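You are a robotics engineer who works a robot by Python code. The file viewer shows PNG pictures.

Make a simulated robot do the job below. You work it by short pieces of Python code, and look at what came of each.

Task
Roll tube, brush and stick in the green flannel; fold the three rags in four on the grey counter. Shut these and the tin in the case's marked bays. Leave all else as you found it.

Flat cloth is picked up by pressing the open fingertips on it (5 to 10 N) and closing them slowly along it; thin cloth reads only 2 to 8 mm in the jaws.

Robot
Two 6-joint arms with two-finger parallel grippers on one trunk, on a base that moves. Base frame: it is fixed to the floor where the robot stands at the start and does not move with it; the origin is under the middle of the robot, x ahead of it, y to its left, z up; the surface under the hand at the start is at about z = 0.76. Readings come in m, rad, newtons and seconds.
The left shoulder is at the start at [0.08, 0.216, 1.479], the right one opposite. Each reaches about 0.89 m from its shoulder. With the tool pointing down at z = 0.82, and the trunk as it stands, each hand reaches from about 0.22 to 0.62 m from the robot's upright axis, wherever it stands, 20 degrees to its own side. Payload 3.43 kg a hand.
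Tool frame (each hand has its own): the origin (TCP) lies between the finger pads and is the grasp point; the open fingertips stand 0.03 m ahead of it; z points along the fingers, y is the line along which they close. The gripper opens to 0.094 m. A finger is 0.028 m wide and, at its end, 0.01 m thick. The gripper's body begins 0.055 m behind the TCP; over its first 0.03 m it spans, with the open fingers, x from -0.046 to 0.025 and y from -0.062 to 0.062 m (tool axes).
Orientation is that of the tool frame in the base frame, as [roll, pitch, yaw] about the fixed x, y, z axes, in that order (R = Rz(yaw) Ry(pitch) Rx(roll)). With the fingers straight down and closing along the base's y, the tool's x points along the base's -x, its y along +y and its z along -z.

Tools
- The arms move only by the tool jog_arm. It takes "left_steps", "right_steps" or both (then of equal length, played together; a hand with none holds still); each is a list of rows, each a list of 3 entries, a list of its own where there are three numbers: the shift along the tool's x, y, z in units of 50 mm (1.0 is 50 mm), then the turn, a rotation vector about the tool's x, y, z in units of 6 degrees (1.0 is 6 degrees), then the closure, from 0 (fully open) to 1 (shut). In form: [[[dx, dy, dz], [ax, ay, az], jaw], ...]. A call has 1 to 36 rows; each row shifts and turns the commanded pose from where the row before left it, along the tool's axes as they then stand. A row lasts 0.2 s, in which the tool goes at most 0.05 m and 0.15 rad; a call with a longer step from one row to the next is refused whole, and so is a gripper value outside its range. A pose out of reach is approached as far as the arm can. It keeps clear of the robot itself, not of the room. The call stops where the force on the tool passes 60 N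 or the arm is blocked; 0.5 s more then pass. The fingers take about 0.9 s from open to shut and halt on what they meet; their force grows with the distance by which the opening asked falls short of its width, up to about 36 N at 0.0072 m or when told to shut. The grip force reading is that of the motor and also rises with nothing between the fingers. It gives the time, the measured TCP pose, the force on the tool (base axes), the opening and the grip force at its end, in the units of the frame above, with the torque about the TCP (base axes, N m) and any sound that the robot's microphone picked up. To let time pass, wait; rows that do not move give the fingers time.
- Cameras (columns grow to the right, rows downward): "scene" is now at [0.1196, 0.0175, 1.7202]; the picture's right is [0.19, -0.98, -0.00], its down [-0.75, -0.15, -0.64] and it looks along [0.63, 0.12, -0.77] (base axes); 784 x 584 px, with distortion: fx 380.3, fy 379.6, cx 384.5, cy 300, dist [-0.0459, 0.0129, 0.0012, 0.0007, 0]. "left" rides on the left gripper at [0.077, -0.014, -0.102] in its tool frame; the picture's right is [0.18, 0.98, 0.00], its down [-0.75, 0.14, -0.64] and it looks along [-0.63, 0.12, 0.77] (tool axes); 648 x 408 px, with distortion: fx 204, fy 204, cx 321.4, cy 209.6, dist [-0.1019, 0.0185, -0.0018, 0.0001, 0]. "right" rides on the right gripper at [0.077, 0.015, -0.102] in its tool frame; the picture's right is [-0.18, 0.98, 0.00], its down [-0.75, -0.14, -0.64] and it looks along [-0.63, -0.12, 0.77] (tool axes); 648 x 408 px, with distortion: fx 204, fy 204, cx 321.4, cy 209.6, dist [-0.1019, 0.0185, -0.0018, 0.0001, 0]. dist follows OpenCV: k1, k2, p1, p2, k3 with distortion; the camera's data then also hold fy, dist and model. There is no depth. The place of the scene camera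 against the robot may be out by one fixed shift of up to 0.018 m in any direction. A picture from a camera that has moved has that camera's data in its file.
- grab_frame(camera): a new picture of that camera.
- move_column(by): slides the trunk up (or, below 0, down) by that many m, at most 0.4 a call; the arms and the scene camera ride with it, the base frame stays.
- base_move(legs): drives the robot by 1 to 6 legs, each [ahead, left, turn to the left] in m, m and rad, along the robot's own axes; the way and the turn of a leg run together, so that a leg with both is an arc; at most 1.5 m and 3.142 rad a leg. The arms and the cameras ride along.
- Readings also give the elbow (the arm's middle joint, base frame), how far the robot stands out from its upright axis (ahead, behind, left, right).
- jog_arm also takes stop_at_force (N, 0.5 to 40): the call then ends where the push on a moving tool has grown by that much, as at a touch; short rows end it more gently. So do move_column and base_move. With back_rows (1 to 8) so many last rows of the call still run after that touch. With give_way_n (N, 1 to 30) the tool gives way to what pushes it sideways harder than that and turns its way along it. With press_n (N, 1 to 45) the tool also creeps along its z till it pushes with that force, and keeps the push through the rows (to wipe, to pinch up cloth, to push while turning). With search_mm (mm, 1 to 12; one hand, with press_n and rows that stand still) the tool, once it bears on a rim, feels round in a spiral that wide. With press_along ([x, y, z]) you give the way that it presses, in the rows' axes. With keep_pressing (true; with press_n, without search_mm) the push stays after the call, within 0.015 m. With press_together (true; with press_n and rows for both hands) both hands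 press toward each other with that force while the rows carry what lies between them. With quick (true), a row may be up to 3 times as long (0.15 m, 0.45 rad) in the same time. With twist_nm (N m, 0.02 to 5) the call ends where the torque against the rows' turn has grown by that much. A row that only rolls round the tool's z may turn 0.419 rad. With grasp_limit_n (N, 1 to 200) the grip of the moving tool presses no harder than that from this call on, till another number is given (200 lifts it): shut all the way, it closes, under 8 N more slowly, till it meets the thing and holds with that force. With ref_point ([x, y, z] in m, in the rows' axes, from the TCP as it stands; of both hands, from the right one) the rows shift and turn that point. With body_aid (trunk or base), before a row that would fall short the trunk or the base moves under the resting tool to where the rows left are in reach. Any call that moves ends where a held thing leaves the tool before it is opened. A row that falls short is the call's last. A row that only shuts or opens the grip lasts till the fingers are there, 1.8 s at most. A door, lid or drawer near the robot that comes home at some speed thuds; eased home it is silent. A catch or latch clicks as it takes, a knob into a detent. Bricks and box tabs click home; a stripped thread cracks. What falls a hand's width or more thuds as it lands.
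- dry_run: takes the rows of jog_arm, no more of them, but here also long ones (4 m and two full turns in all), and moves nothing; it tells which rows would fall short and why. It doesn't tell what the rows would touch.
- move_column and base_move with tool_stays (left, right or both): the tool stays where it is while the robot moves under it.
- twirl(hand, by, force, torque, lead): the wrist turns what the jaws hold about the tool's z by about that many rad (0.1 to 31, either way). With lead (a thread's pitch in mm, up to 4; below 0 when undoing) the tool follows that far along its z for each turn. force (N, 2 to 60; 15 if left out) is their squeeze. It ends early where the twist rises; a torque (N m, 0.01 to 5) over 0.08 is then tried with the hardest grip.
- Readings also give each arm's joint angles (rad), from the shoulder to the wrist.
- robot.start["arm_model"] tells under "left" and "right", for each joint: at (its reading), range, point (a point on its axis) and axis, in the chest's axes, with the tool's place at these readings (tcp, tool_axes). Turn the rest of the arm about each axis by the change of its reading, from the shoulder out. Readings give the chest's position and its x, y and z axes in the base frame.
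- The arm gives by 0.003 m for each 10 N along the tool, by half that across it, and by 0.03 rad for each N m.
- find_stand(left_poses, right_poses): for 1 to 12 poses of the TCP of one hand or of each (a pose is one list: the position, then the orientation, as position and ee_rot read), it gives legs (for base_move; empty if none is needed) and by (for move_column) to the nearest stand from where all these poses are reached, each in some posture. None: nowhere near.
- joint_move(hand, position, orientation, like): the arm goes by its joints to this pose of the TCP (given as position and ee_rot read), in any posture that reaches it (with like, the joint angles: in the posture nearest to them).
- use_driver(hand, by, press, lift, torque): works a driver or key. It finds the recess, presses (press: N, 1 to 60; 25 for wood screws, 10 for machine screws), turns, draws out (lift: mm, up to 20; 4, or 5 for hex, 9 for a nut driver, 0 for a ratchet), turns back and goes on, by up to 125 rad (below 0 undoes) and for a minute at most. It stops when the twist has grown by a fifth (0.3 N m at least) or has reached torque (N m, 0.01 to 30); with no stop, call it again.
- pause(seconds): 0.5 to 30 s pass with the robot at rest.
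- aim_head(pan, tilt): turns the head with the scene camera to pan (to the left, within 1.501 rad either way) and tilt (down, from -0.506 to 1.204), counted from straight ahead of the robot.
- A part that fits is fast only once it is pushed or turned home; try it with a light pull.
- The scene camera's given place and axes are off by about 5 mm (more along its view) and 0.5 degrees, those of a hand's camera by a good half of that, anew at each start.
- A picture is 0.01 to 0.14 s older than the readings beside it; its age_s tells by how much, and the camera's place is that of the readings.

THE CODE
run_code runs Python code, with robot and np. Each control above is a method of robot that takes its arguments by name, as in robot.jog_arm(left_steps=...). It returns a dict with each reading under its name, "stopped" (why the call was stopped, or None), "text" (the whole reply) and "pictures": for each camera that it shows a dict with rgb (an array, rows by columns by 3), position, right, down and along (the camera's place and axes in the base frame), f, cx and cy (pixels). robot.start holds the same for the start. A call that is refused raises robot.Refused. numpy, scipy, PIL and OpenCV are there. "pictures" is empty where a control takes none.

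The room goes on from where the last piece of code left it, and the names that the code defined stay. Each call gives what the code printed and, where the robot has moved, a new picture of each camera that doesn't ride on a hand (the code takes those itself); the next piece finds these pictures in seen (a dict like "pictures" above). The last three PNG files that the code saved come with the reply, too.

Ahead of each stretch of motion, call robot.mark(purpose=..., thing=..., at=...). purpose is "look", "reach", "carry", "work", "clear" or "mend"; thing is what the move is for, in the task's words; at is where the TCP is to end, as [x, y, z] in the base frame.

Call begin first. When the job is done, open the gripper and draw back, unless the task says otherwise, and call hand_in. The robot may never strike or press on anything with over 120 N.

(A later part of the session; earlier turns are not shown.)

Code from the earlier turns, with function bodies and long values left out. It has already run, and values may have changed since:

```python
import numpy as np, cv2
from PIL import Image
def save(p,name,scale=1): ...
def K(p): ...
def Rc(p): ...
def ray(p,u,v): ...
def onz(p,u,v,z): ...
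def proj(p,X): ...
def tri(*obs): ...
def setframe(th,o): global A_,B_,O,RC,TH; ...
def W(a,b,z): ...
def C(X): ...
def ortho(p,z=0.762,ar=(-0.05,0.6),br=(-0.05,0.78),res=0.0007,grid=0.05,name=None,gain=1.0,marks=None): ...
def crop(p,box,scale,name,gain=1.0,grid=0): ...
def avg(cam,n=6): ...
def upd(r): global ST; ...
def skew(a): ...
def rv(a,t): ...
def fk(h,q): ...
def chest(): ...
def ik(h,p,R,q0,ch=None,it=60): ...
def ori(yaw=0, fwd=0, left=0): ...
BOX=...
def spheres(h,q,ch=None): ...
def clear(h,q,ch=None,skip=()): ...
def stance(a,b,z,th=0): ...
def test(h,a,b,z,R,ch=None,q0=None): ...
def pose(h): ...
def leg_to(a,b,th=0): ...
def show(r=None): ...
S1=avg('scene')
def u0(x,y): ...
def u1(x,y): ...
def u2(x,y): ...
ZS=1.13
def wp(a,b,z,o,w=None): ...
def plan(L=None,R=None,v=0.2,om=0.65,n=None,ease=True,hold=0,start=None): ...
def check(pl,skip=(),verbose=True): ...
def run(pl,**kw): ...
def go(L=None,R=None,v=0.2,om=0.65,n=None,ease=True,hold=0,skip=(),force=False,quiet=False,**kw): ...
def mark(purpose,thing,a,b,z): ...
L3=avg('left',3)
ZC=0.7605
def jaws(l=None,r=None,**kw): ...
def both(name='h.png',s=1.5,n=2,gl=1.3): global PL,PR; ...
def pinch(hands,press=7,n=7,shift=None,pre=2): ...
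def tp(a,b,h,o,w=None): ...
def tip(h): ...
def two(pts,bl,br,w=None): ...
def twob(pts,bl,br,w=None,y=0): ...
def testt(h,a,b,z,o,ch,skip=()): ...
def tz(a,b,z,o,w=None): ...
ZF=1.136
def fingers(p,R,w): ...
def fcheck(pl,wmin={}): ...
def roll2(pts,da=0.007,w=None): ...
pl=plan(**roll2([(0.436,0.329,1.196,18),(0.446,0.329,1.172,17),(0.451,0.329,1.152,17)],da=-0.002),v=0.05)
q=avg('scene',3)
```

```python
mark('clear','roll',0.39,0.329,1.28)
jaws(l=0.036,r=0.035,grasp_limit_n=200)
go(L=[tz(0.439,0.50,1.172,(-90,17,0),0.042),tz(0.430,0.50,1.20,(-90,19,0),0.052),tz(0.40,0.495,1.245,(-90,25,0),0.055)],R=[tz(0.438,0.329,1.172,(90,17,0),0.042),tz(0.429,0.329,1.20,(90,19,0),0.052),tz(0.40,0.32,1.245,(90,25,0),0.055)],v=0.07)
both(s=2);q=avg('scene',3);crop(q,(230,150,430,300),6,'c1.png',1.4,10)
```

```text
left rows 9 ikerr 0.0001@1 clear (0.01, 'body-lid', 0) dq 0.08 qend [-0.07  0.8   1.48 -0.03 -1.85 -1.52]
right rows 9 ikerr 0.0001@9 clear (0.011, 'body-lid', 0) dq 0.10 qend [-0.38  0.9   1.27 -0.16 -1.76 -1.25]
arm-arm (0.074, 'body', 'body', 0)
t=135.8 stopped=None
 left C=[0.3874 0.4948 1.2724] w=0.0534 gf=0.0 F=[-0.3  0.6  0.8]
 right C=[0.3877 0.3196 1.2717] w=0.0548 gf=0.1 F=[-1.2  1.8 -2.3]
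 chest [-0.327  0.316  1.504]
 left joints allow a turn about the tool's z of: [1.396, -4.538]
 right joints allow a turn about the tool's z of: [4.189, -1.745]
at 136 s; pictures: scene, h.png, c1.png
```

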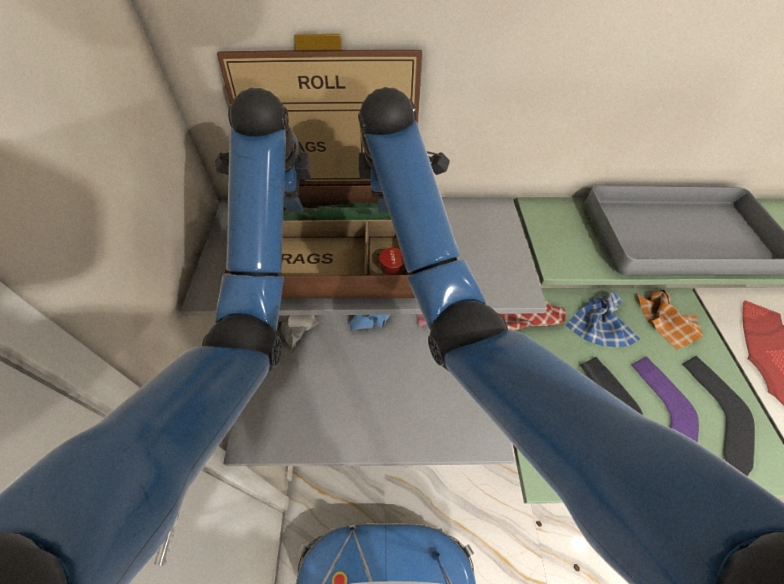

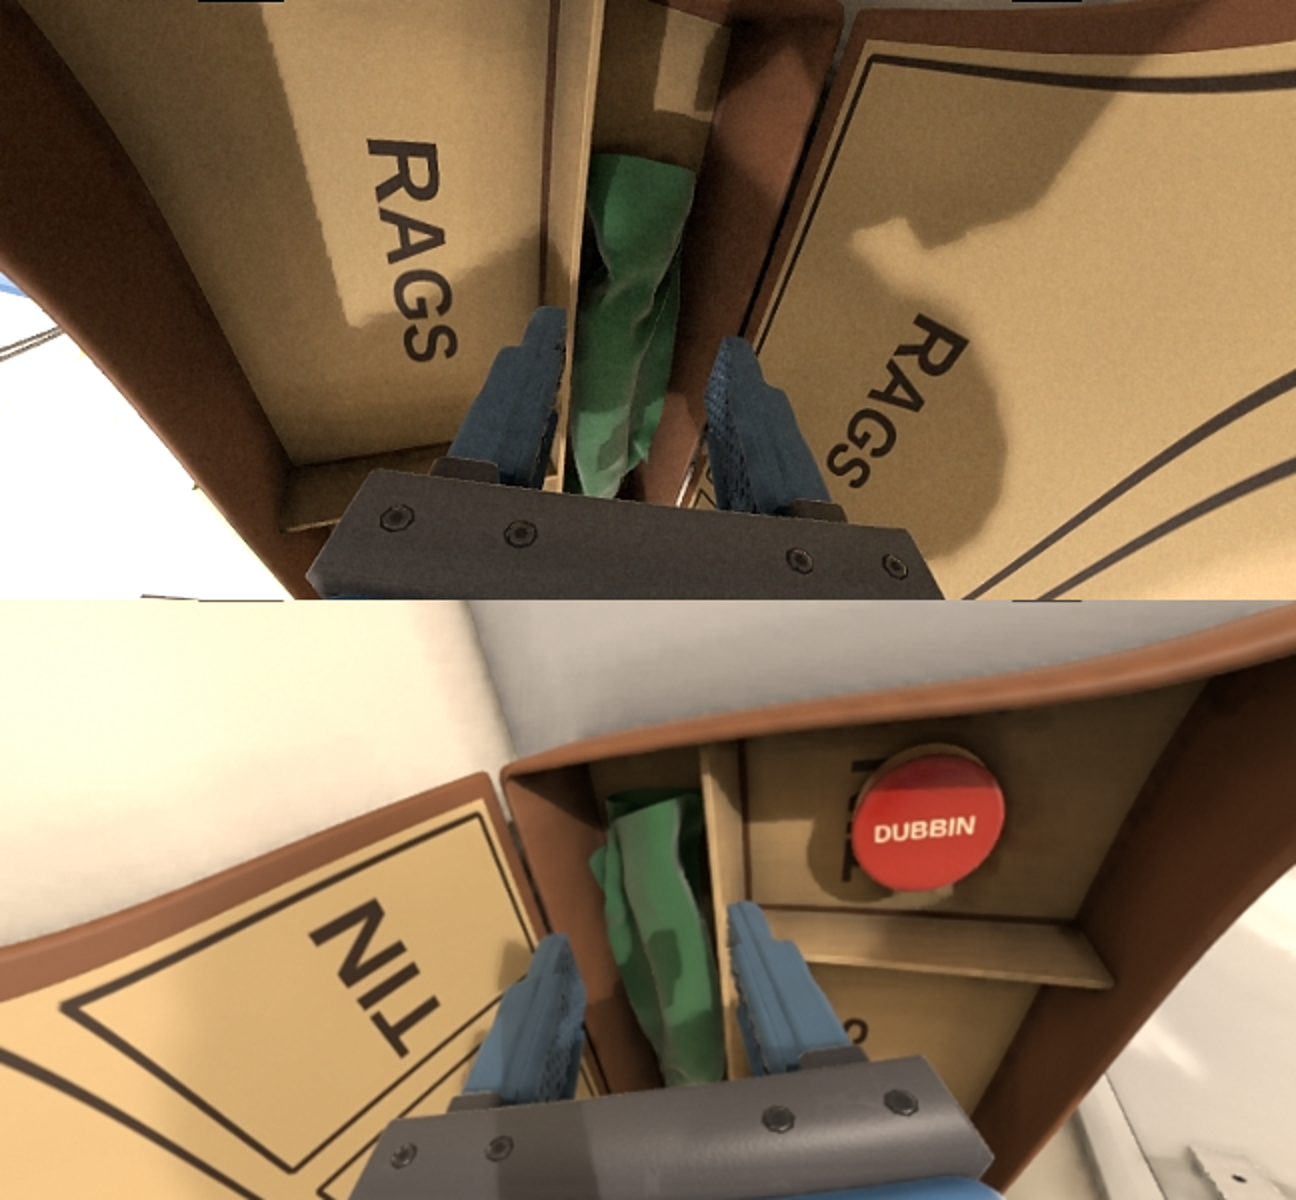

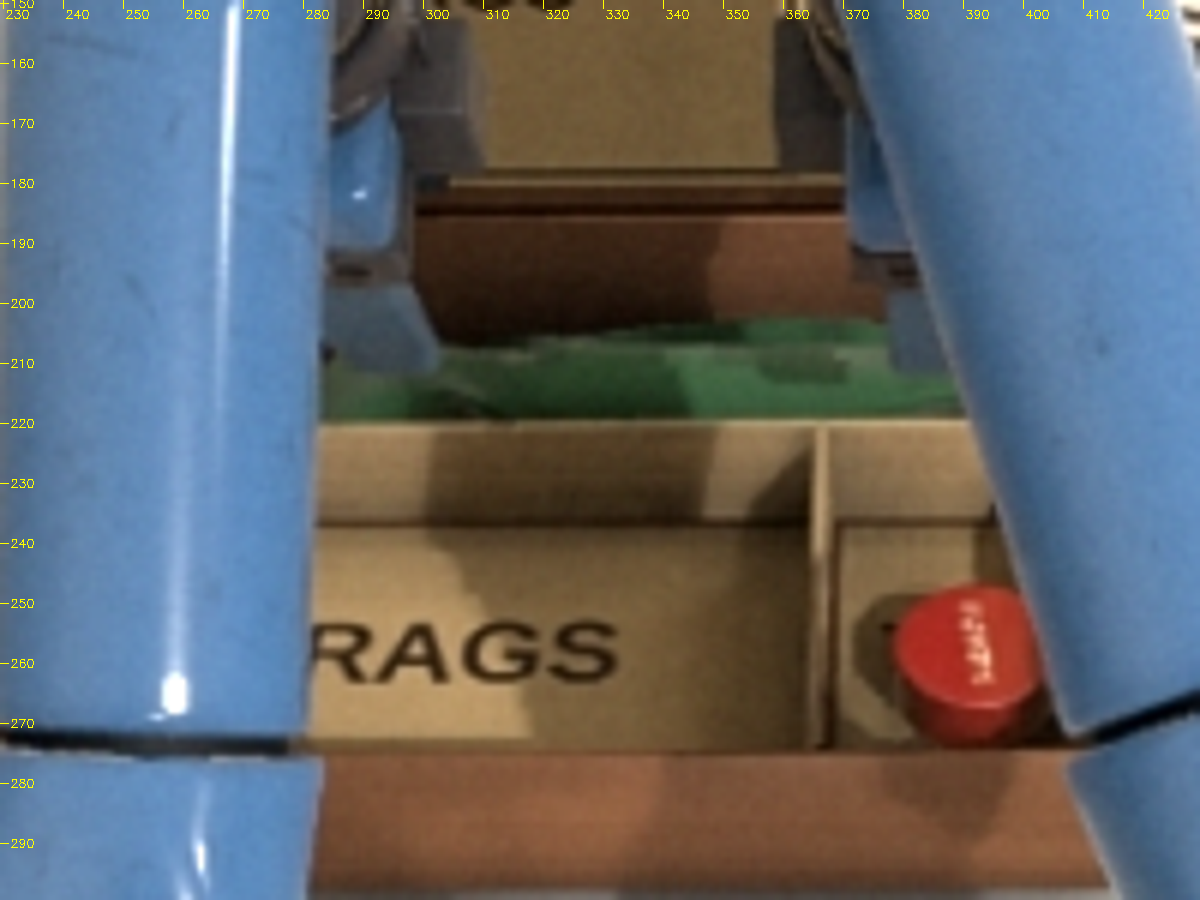

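```python
both(s=2,n=5)
i1=ortho(PL,z=1.152,ar=(0.37,0.50),br=(0.40,0.62),res=0.00033,grid=0.02,gain=2.0);i2=ortho(PR,z=1.152,ar=(0.37,0.50),br=(0.24,0.46),res=0.00033,grid=0.02,gain=1.5)
Image.fromarray(np.hstack([i1,i2])).save('o1.png')
a=crop(PL,(270,60,380,255),5.5,None,2.2);b=crop(PR,(275,70,385,265),5.5,None,1.5);Image.fromarray(np.hstack([a,b])).save('c2.png')
```

```text
at 136 s; pictures: h.png, o1.png, c2.png
```

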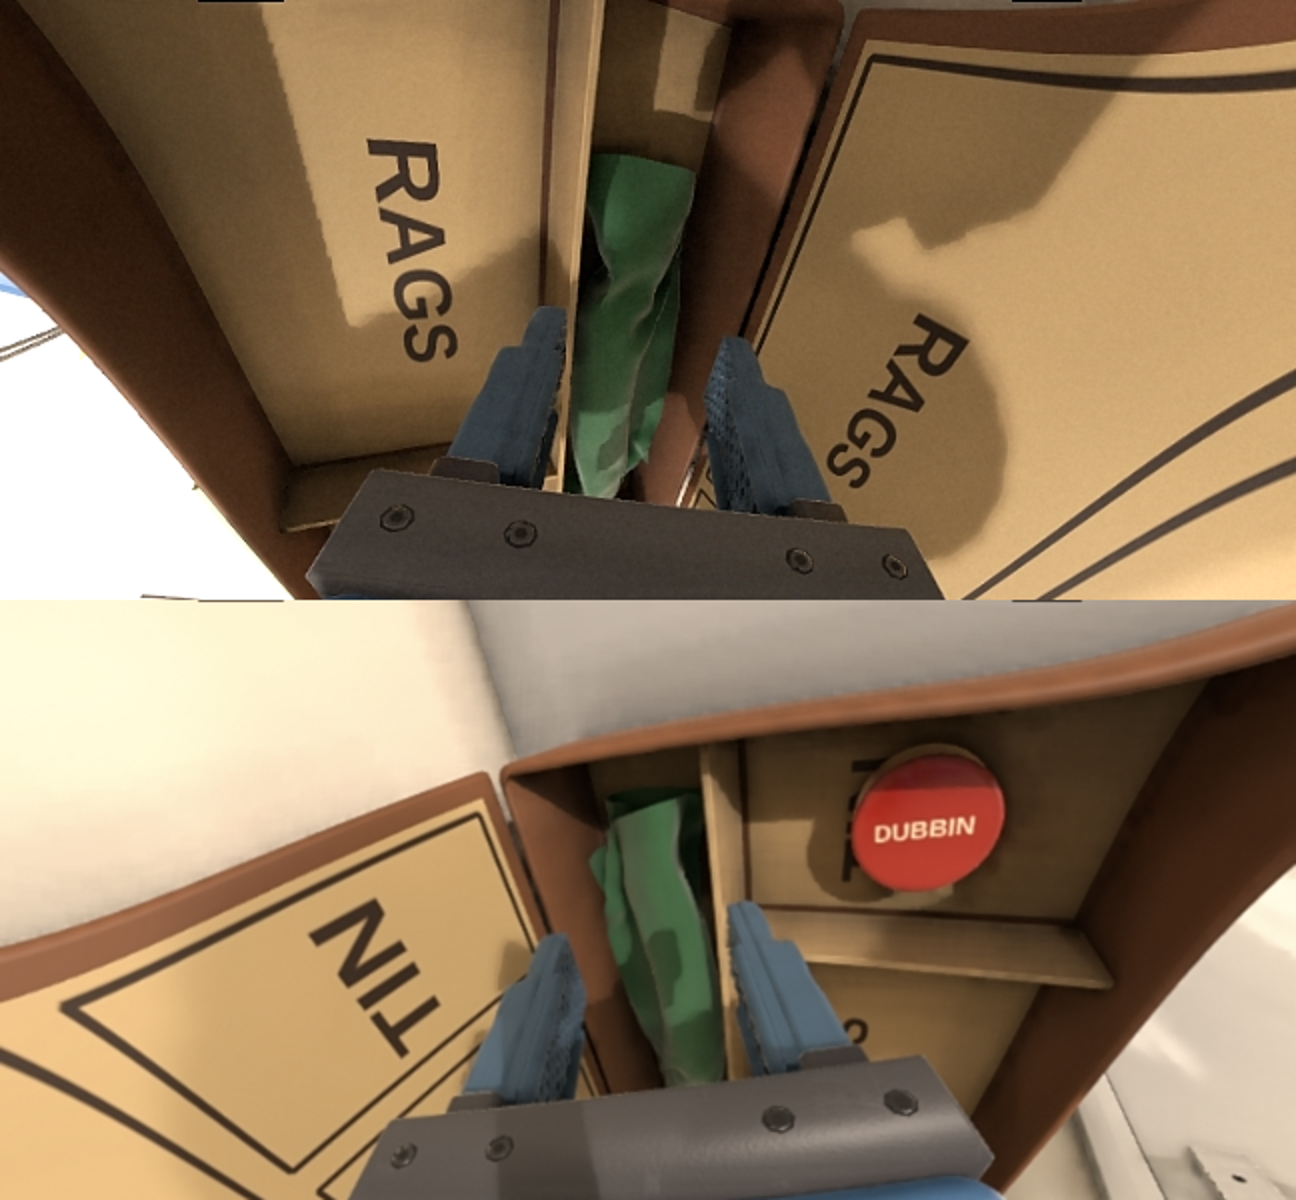

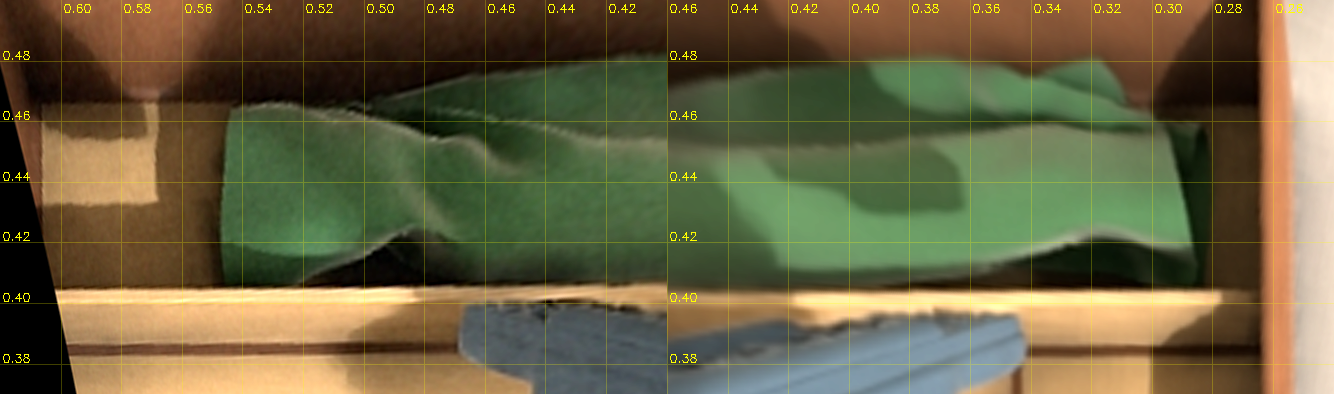

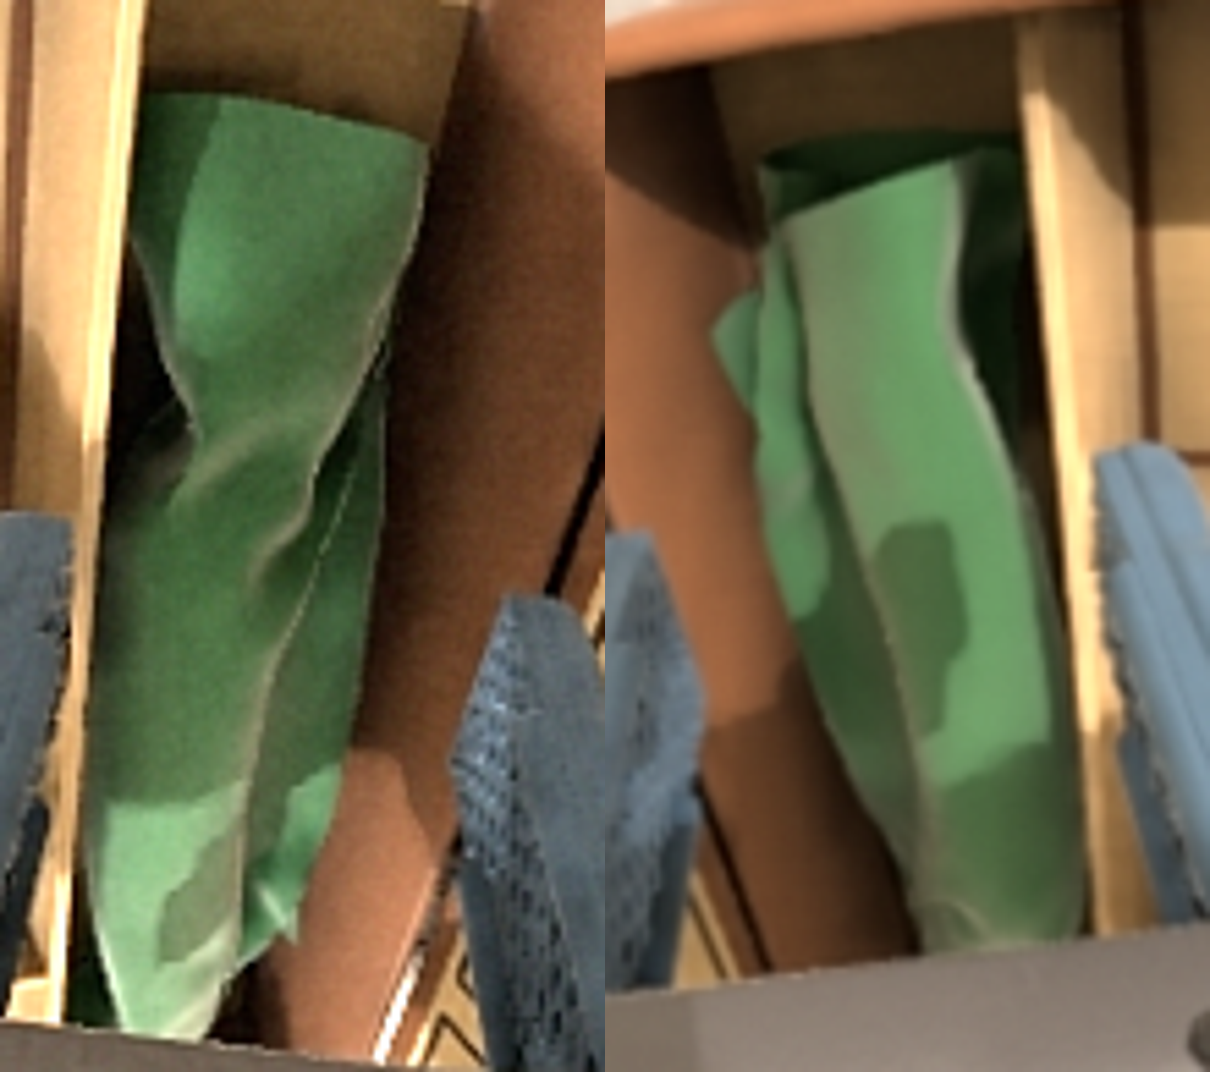

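```python
mark('reach','rags',0.14,0.14,0.87)
pl=plan(L=[tz(0.27,0.46,1.265,(-75,42,0)),tz(0.155,0.44,1.225,(-55,52,0)),tz(0.13,0.48,1.11,(-25,42,0)),tz(0.15,0.53,1.035,(0,38,0),0.05)],
        R=[tz(0.27,0.27,1.265,(75,42,0)),tz(0.155,0.22,1.225,(55,52,0)),tz(0.13,0.17,1.11,(25,42,0)),tz(0.15,0.14,1.035,(0,38,0),0.05)],v=0.22,om=0.68)
ok=check(pl);fcheck(pl)
if ok:
    run(pl); upd(robot.move_column(by=-0.19)); show()
    S3=avg('scene',5); both(s=2,n=4); L4,R4=PL,PR
    crop(S3,(220,240,520,340),4.5,'c1.png',1.4,20)
```

```text
left rows 16 ikerr 0.0001@6 clear (0.07, 'body-shelf', 16) dq 0.22 qend [-0.01 -0.26  2.18 -0.01 -1.26  0.01]
right rows 16 ikerr 0.0001@2 clear (0.07, 'body-shelf', 16) dq 0.26 qend [-0.15 -0.25  2.18 -0.1  -1.27  0.15]
arm-arm (0.073, 'body', 'body', 4)
left fingers (0.0337, 'cfront', 4)
right fingers (0.0337, 'cfront', 4)
t=142.7 stopped=None
 left C=[0.1318 0.5289 0.8684] w=0.0504 gf=0.0 F=[-0.6  1.4  2.3]
 right C=[0.1311 0.1392 0.8705] w=0.0510 gf=0.0 F=[-2.3  0.4 -3.8]
 chest [-0.328  0.316  1.315]
at 143 s; pictures: scene, h.png, c1.png
```

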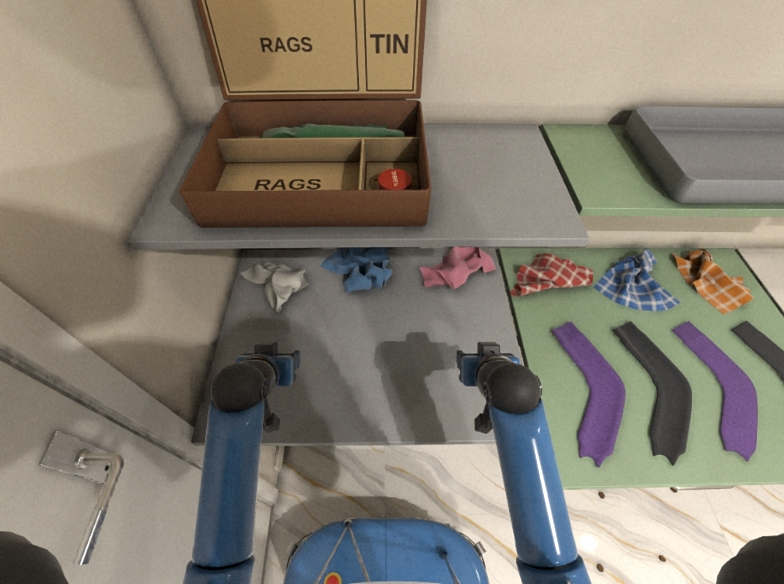

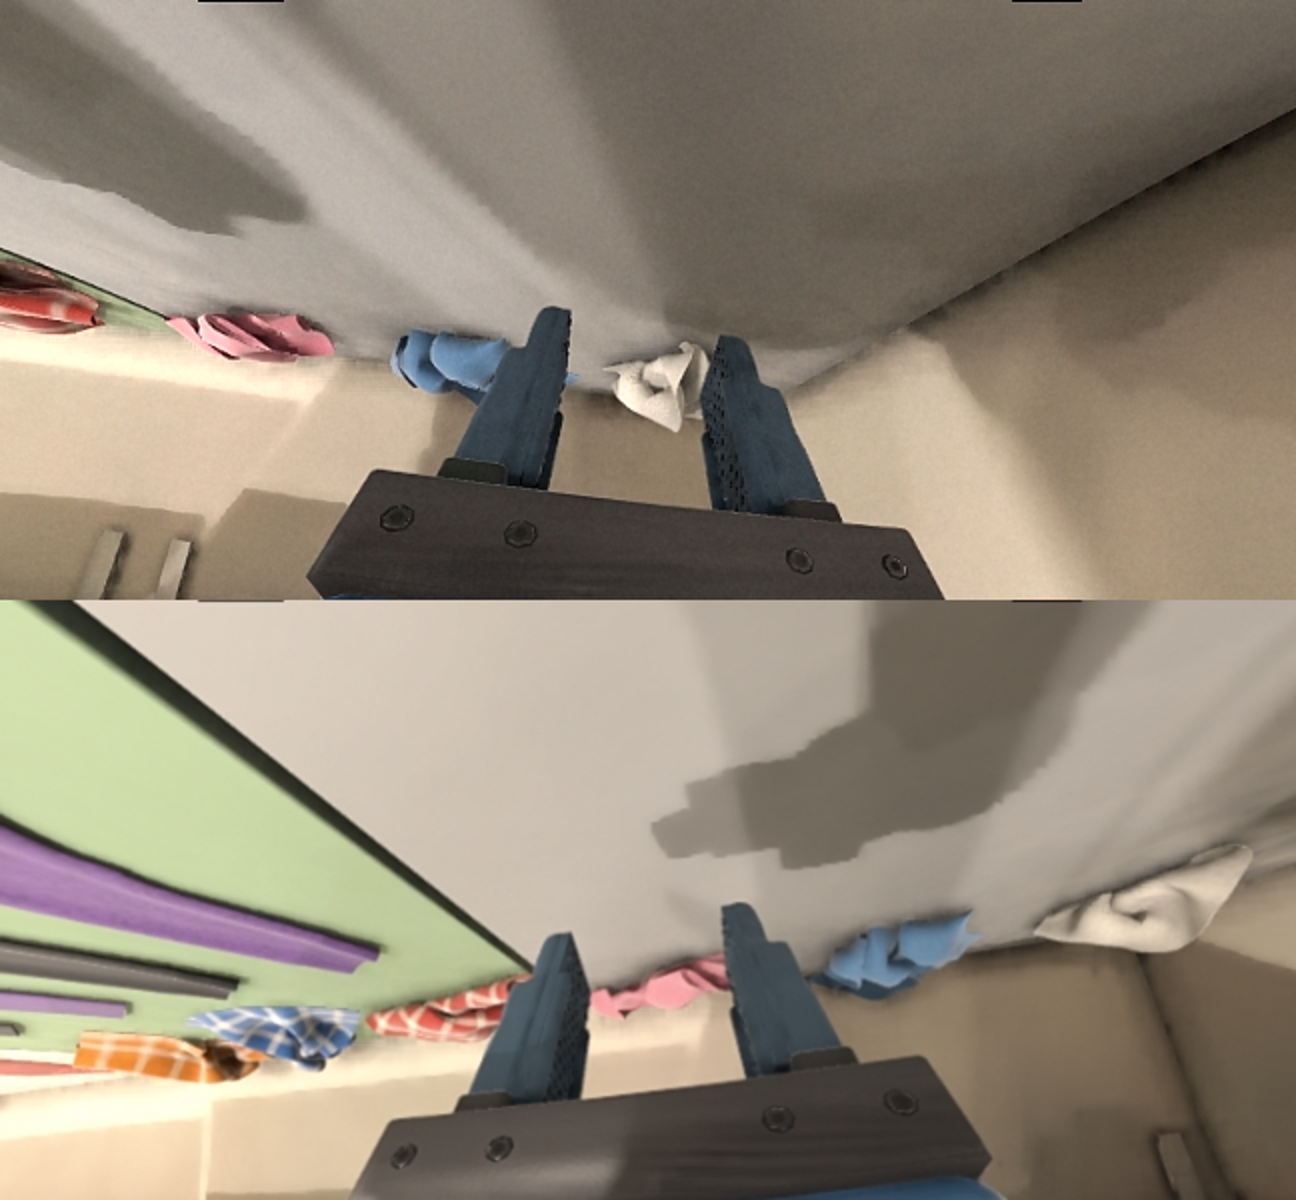

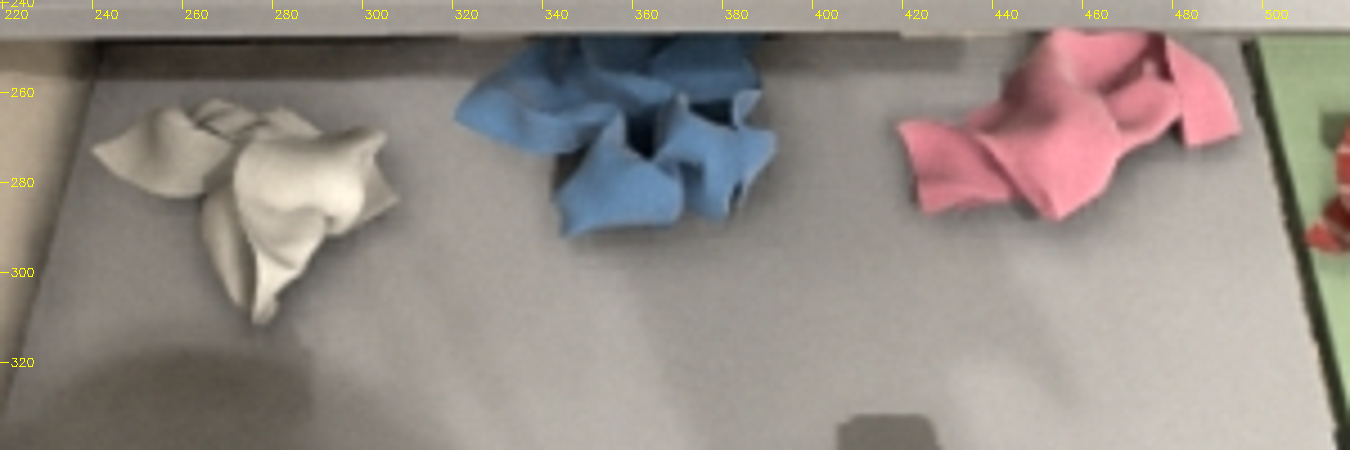

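```python
def rot(a): return np.ascontiguousarray(a[::-1,::-1])
a=crop(L4,(190,150,380,230),7,None,1.3,10);b=crop(R4,(290,140,500,215),6.333,None,1.1,10);c=crop(R4,(505,115,640,190),9.85,None,1.1,10)
w=min(a.shape[1],b.shape[1],c.shape[1])
Image.fromarray(np.vstack([a[:,:w],b[:,:w],c[:,:w]])).save('c1.png')
a=crop(L3,(355,10,630,245),3,None,1.8,20);Image.fromarray(a).save('c2.png')
Image.fromarray(np.vstack([rot(L4['rgb']),rot(R4['rgb'])])).resize((972,1224)).save('h.png')
```

```text
at 143 s; pictures: c1.png, c2.png, h.png
```

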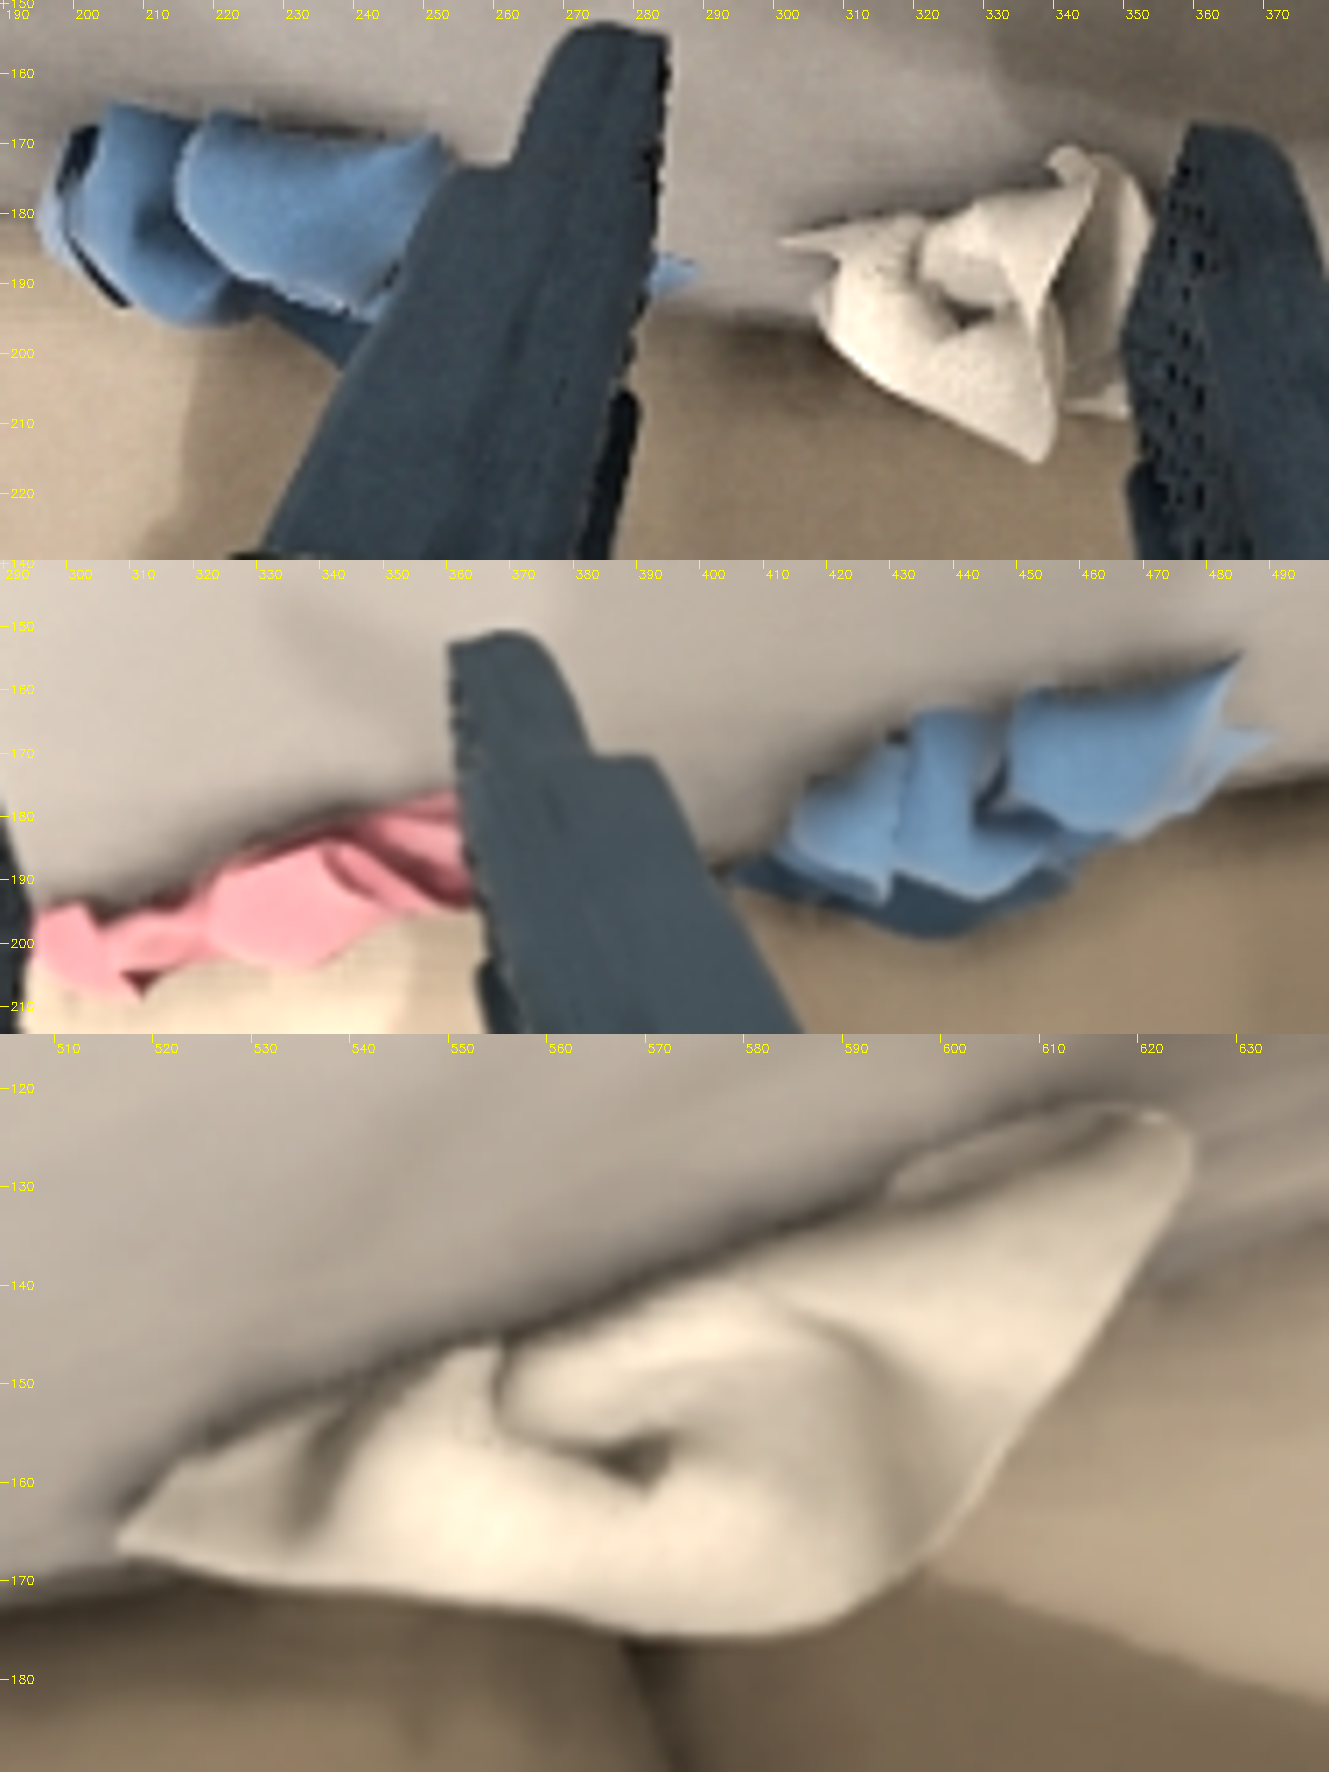

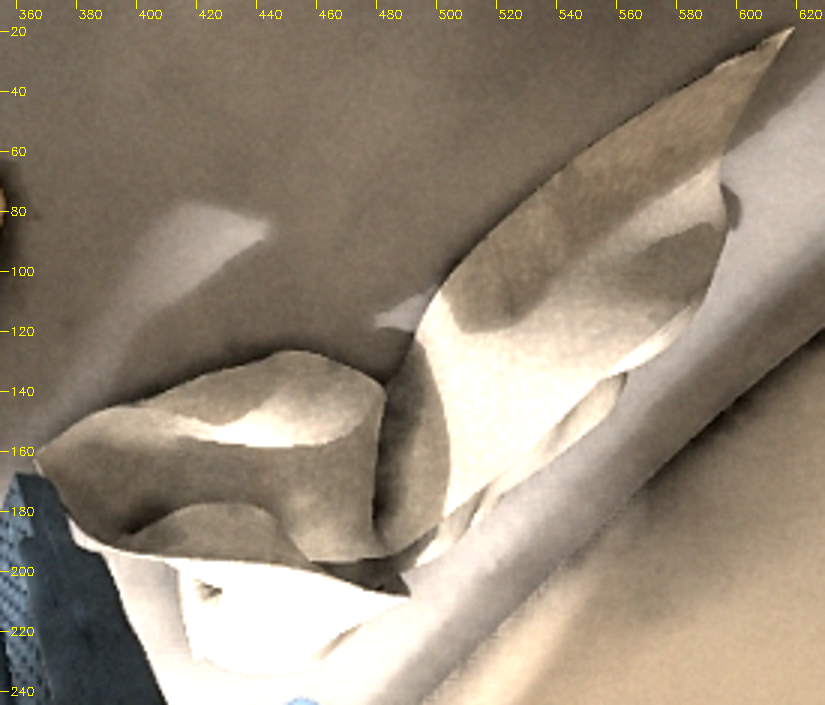

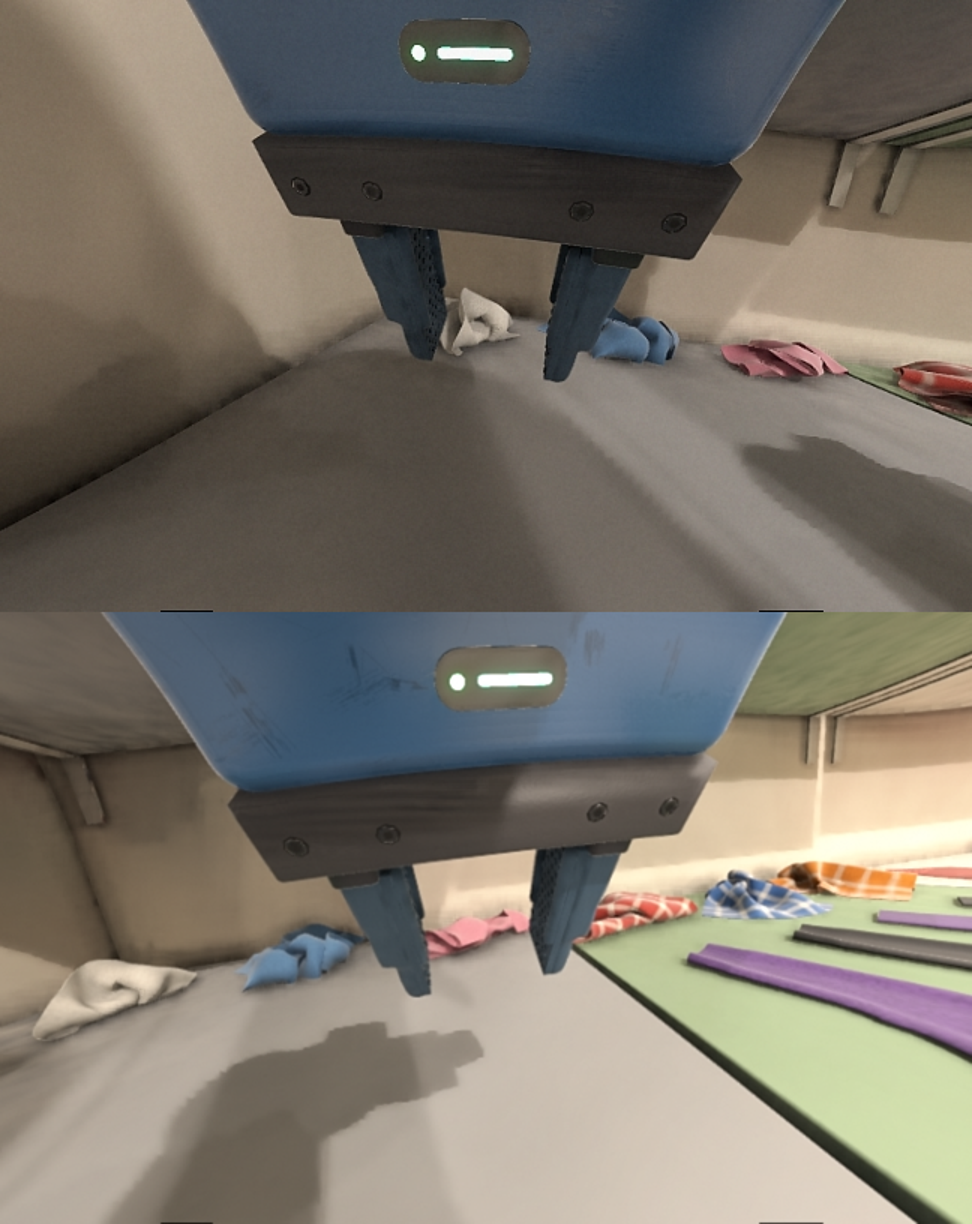

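```python
BOX['brk1']=([0.22,0.0,1.088],[0.6,0.06,ZS]);BOX['brk2']=([0.22,0.65,1.088],[0.6,0.71,ZS])
def T(*obs):
    X,e=tri(*obs); return (C(X)-[0,0,ZC]).round(3),e
def u3(x,y): return (220+x/4.5-0.5,240+y/4.5-0.5)
print('blue FL',T((S3,*u3(566,238)),(R4,485.3,154),(L4,251.5,168)))
print('blue F2',T((S3,*u3(680,220)),(R4,449.5,160),(L4,220,165)))
print('blue top',T((S3,*u3(620,115)),(R4,468,183),(L4,243,195)))
print('blue left',T((S3,*u3(455,120)),(R4,490,167.5),(L4,289,188)))
print('white R',T((S3,*u3(398,200)),(R4,516,165.5),(L4,301,183.7)))
print('white peak',T((S3,*u3(240,150)),(L4,337,215)))
print('white front',T((S3,*u3(262,324)),(L4,341,170.5)))
a=crop(S3,(310,240,400,300),12,'c1.png',1.5,10)
```

```text
blue FL (array([0.371, 0.42 , 0.003]), [0.003, 0.0029, 0.0002])
blue F2 (array([0.384, 0.357, 0.001]), [0.0049, 0.0048, 0.0004])
blue top (array([0.424, 0.398, 0.043]), [0.0123, 0.0105, 0.0028])
blue left (array([0.461, 0.491, 0.001]), [0.0016, 0.0022, 0.0015])
white R (array([0.402, 0.513, 0.012]), [0.0077, 0.0116, 0.0045])
white peak (array([0.389, 0.593, 0.064]), [0.0013, 0.0013])
white front (array([0.311, 0.579, 0.006]), [0.0036, 0.0036])
at 143 s; pictures: c1.png
```

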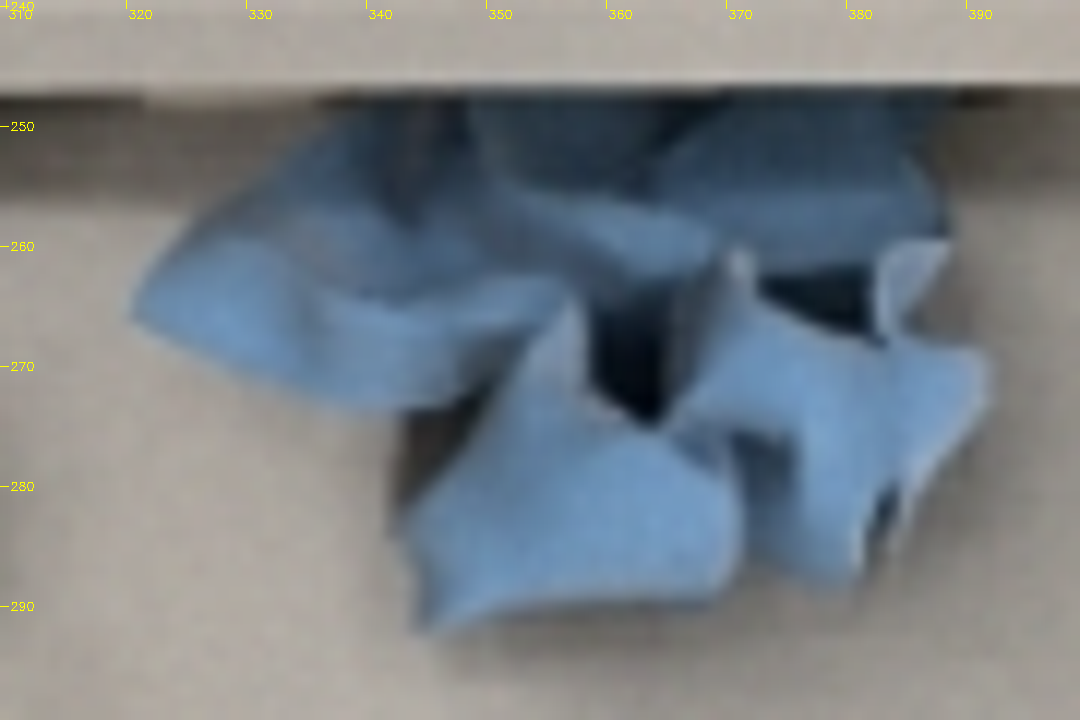

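```python
mark('reach','blue rag',0.37,0.418,0.79)
go(L=[tp(0.27,0.46,0.055,(0,33,0),0.045),tp(0.362,0.418,0.028,(0,28,0),0.042)],v=0.18)
L5=avg('left',3)
crop(L5,(200,90,460,260),5,'c1.png',1.7,10)
ortho(L5,z=ZC+0.004,ar=(0.33,0.5),br=(0.33,0.52),res=0.0002,grid=0.01,gain=1.7,name='o1.png')
```

```text
left rows 8 ikerr 0.0000@6 clear (0.055, 'fore-shelf', 5) dq 0.18 qend [-0.23  0.46  1.2  -0.11 -1.18  0.24]
arm-arm (0.198, 'fore', 'body', 8)
t=144.7 stopped=None
 left C=[0.3487 0.4182 0.8146] w=0.0434 gf=0.0 F=[-2.7  1.5  1.7]
 right C=[0.1312 0.1391 0.8697] w=0.0510 gf=0.0 F=[-1.1 -0.1 -3.2]
 chest [-0.327  0.316  1.315]
 left joints allow a turn about the tool's z of: [3.142, -2.618]
at 145 s; pictures: scene, c1.png, o1.png
```

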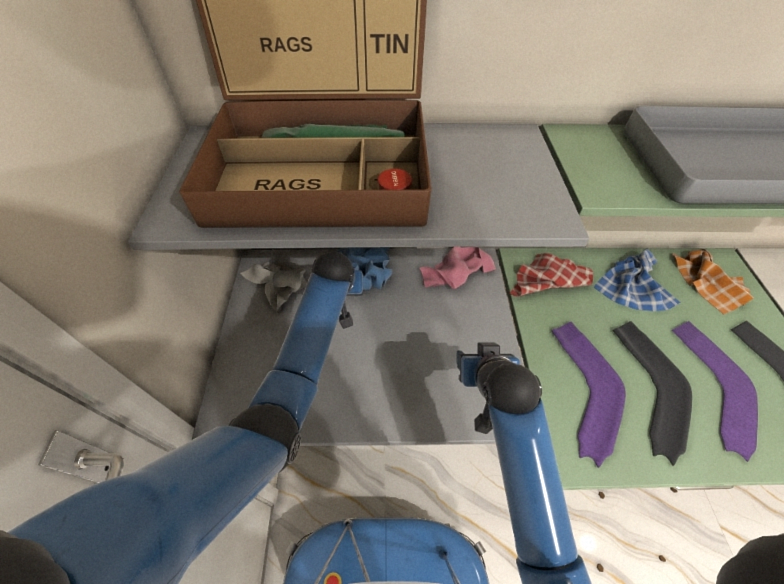

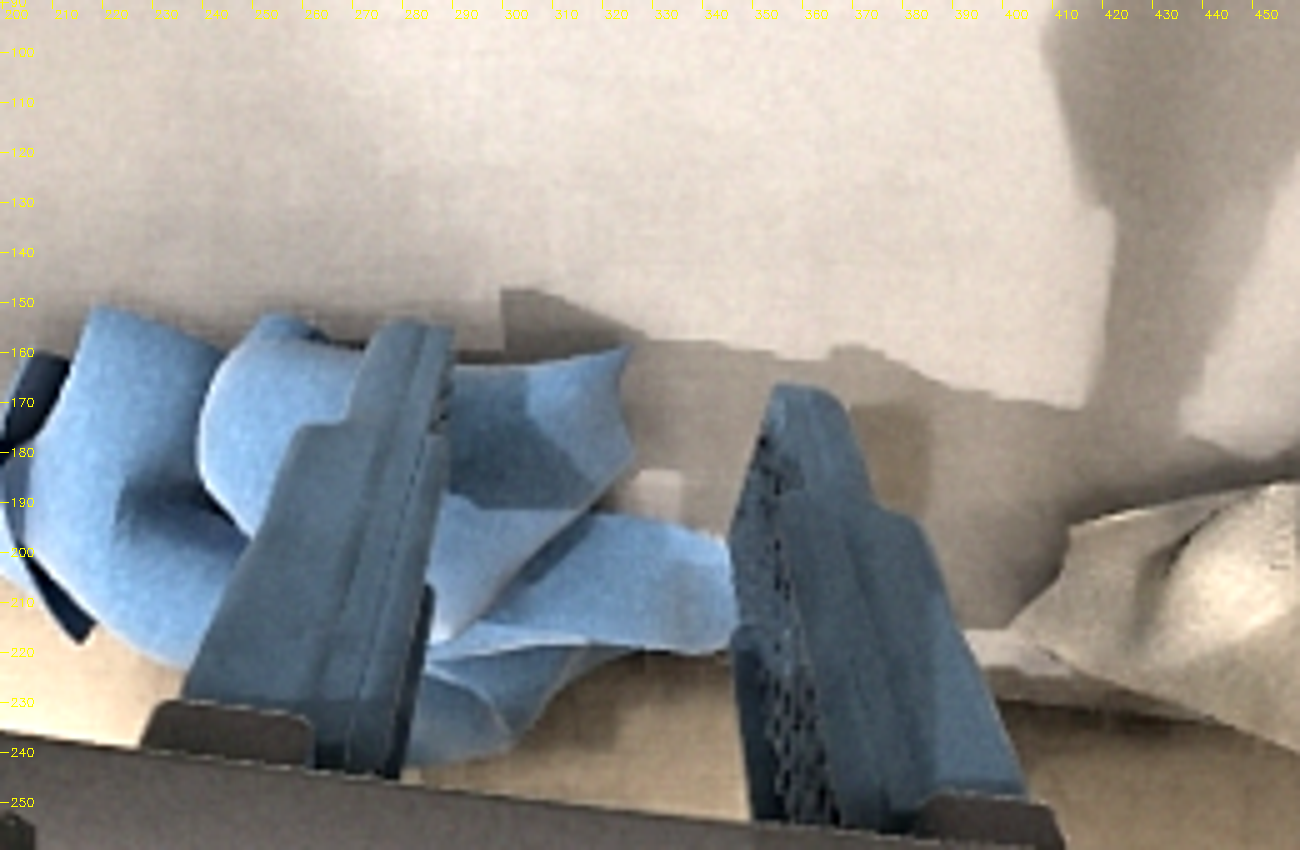

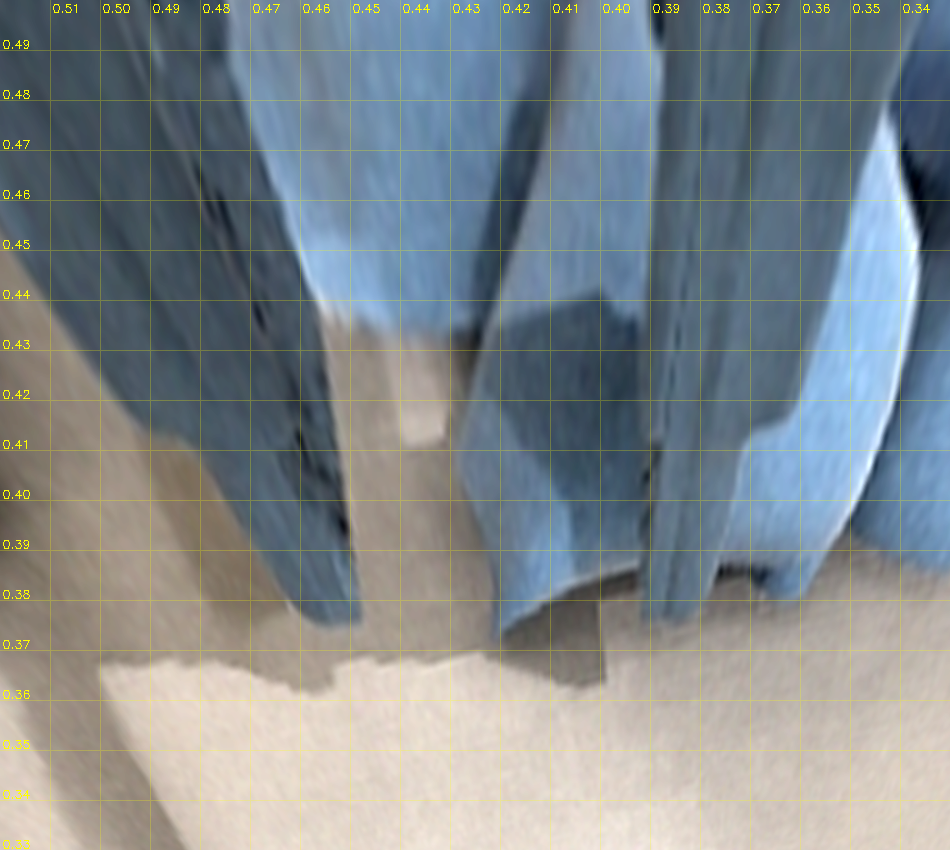

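```python
go(L=[tp(0.385,0.414,0.0082,(0,28,0),0.04)],v=0.06,quiet=True)
jaws(l=0.0); show()
L5=avg('left',2);crop(L5,(200,90,460,260),5,'c1.png',1.7,10)
```

```text
t=146.8 stopped=None
 left C=[0.3705 0.4148 0.7951] w=0.0020 gf=35.7 F=[-1.  -0.4  2.5]
 right C=[0.1312 0.1391 0.8697] w=0.0510 gf=0.0 F=[-1.1 -0.1 -3.2]
 chest [-0.327  0.316  1.315]
 left joints allow a turn about the tool's z of: [3.142, -2.618]
at 147 s; pictures: scene, c1.png
```

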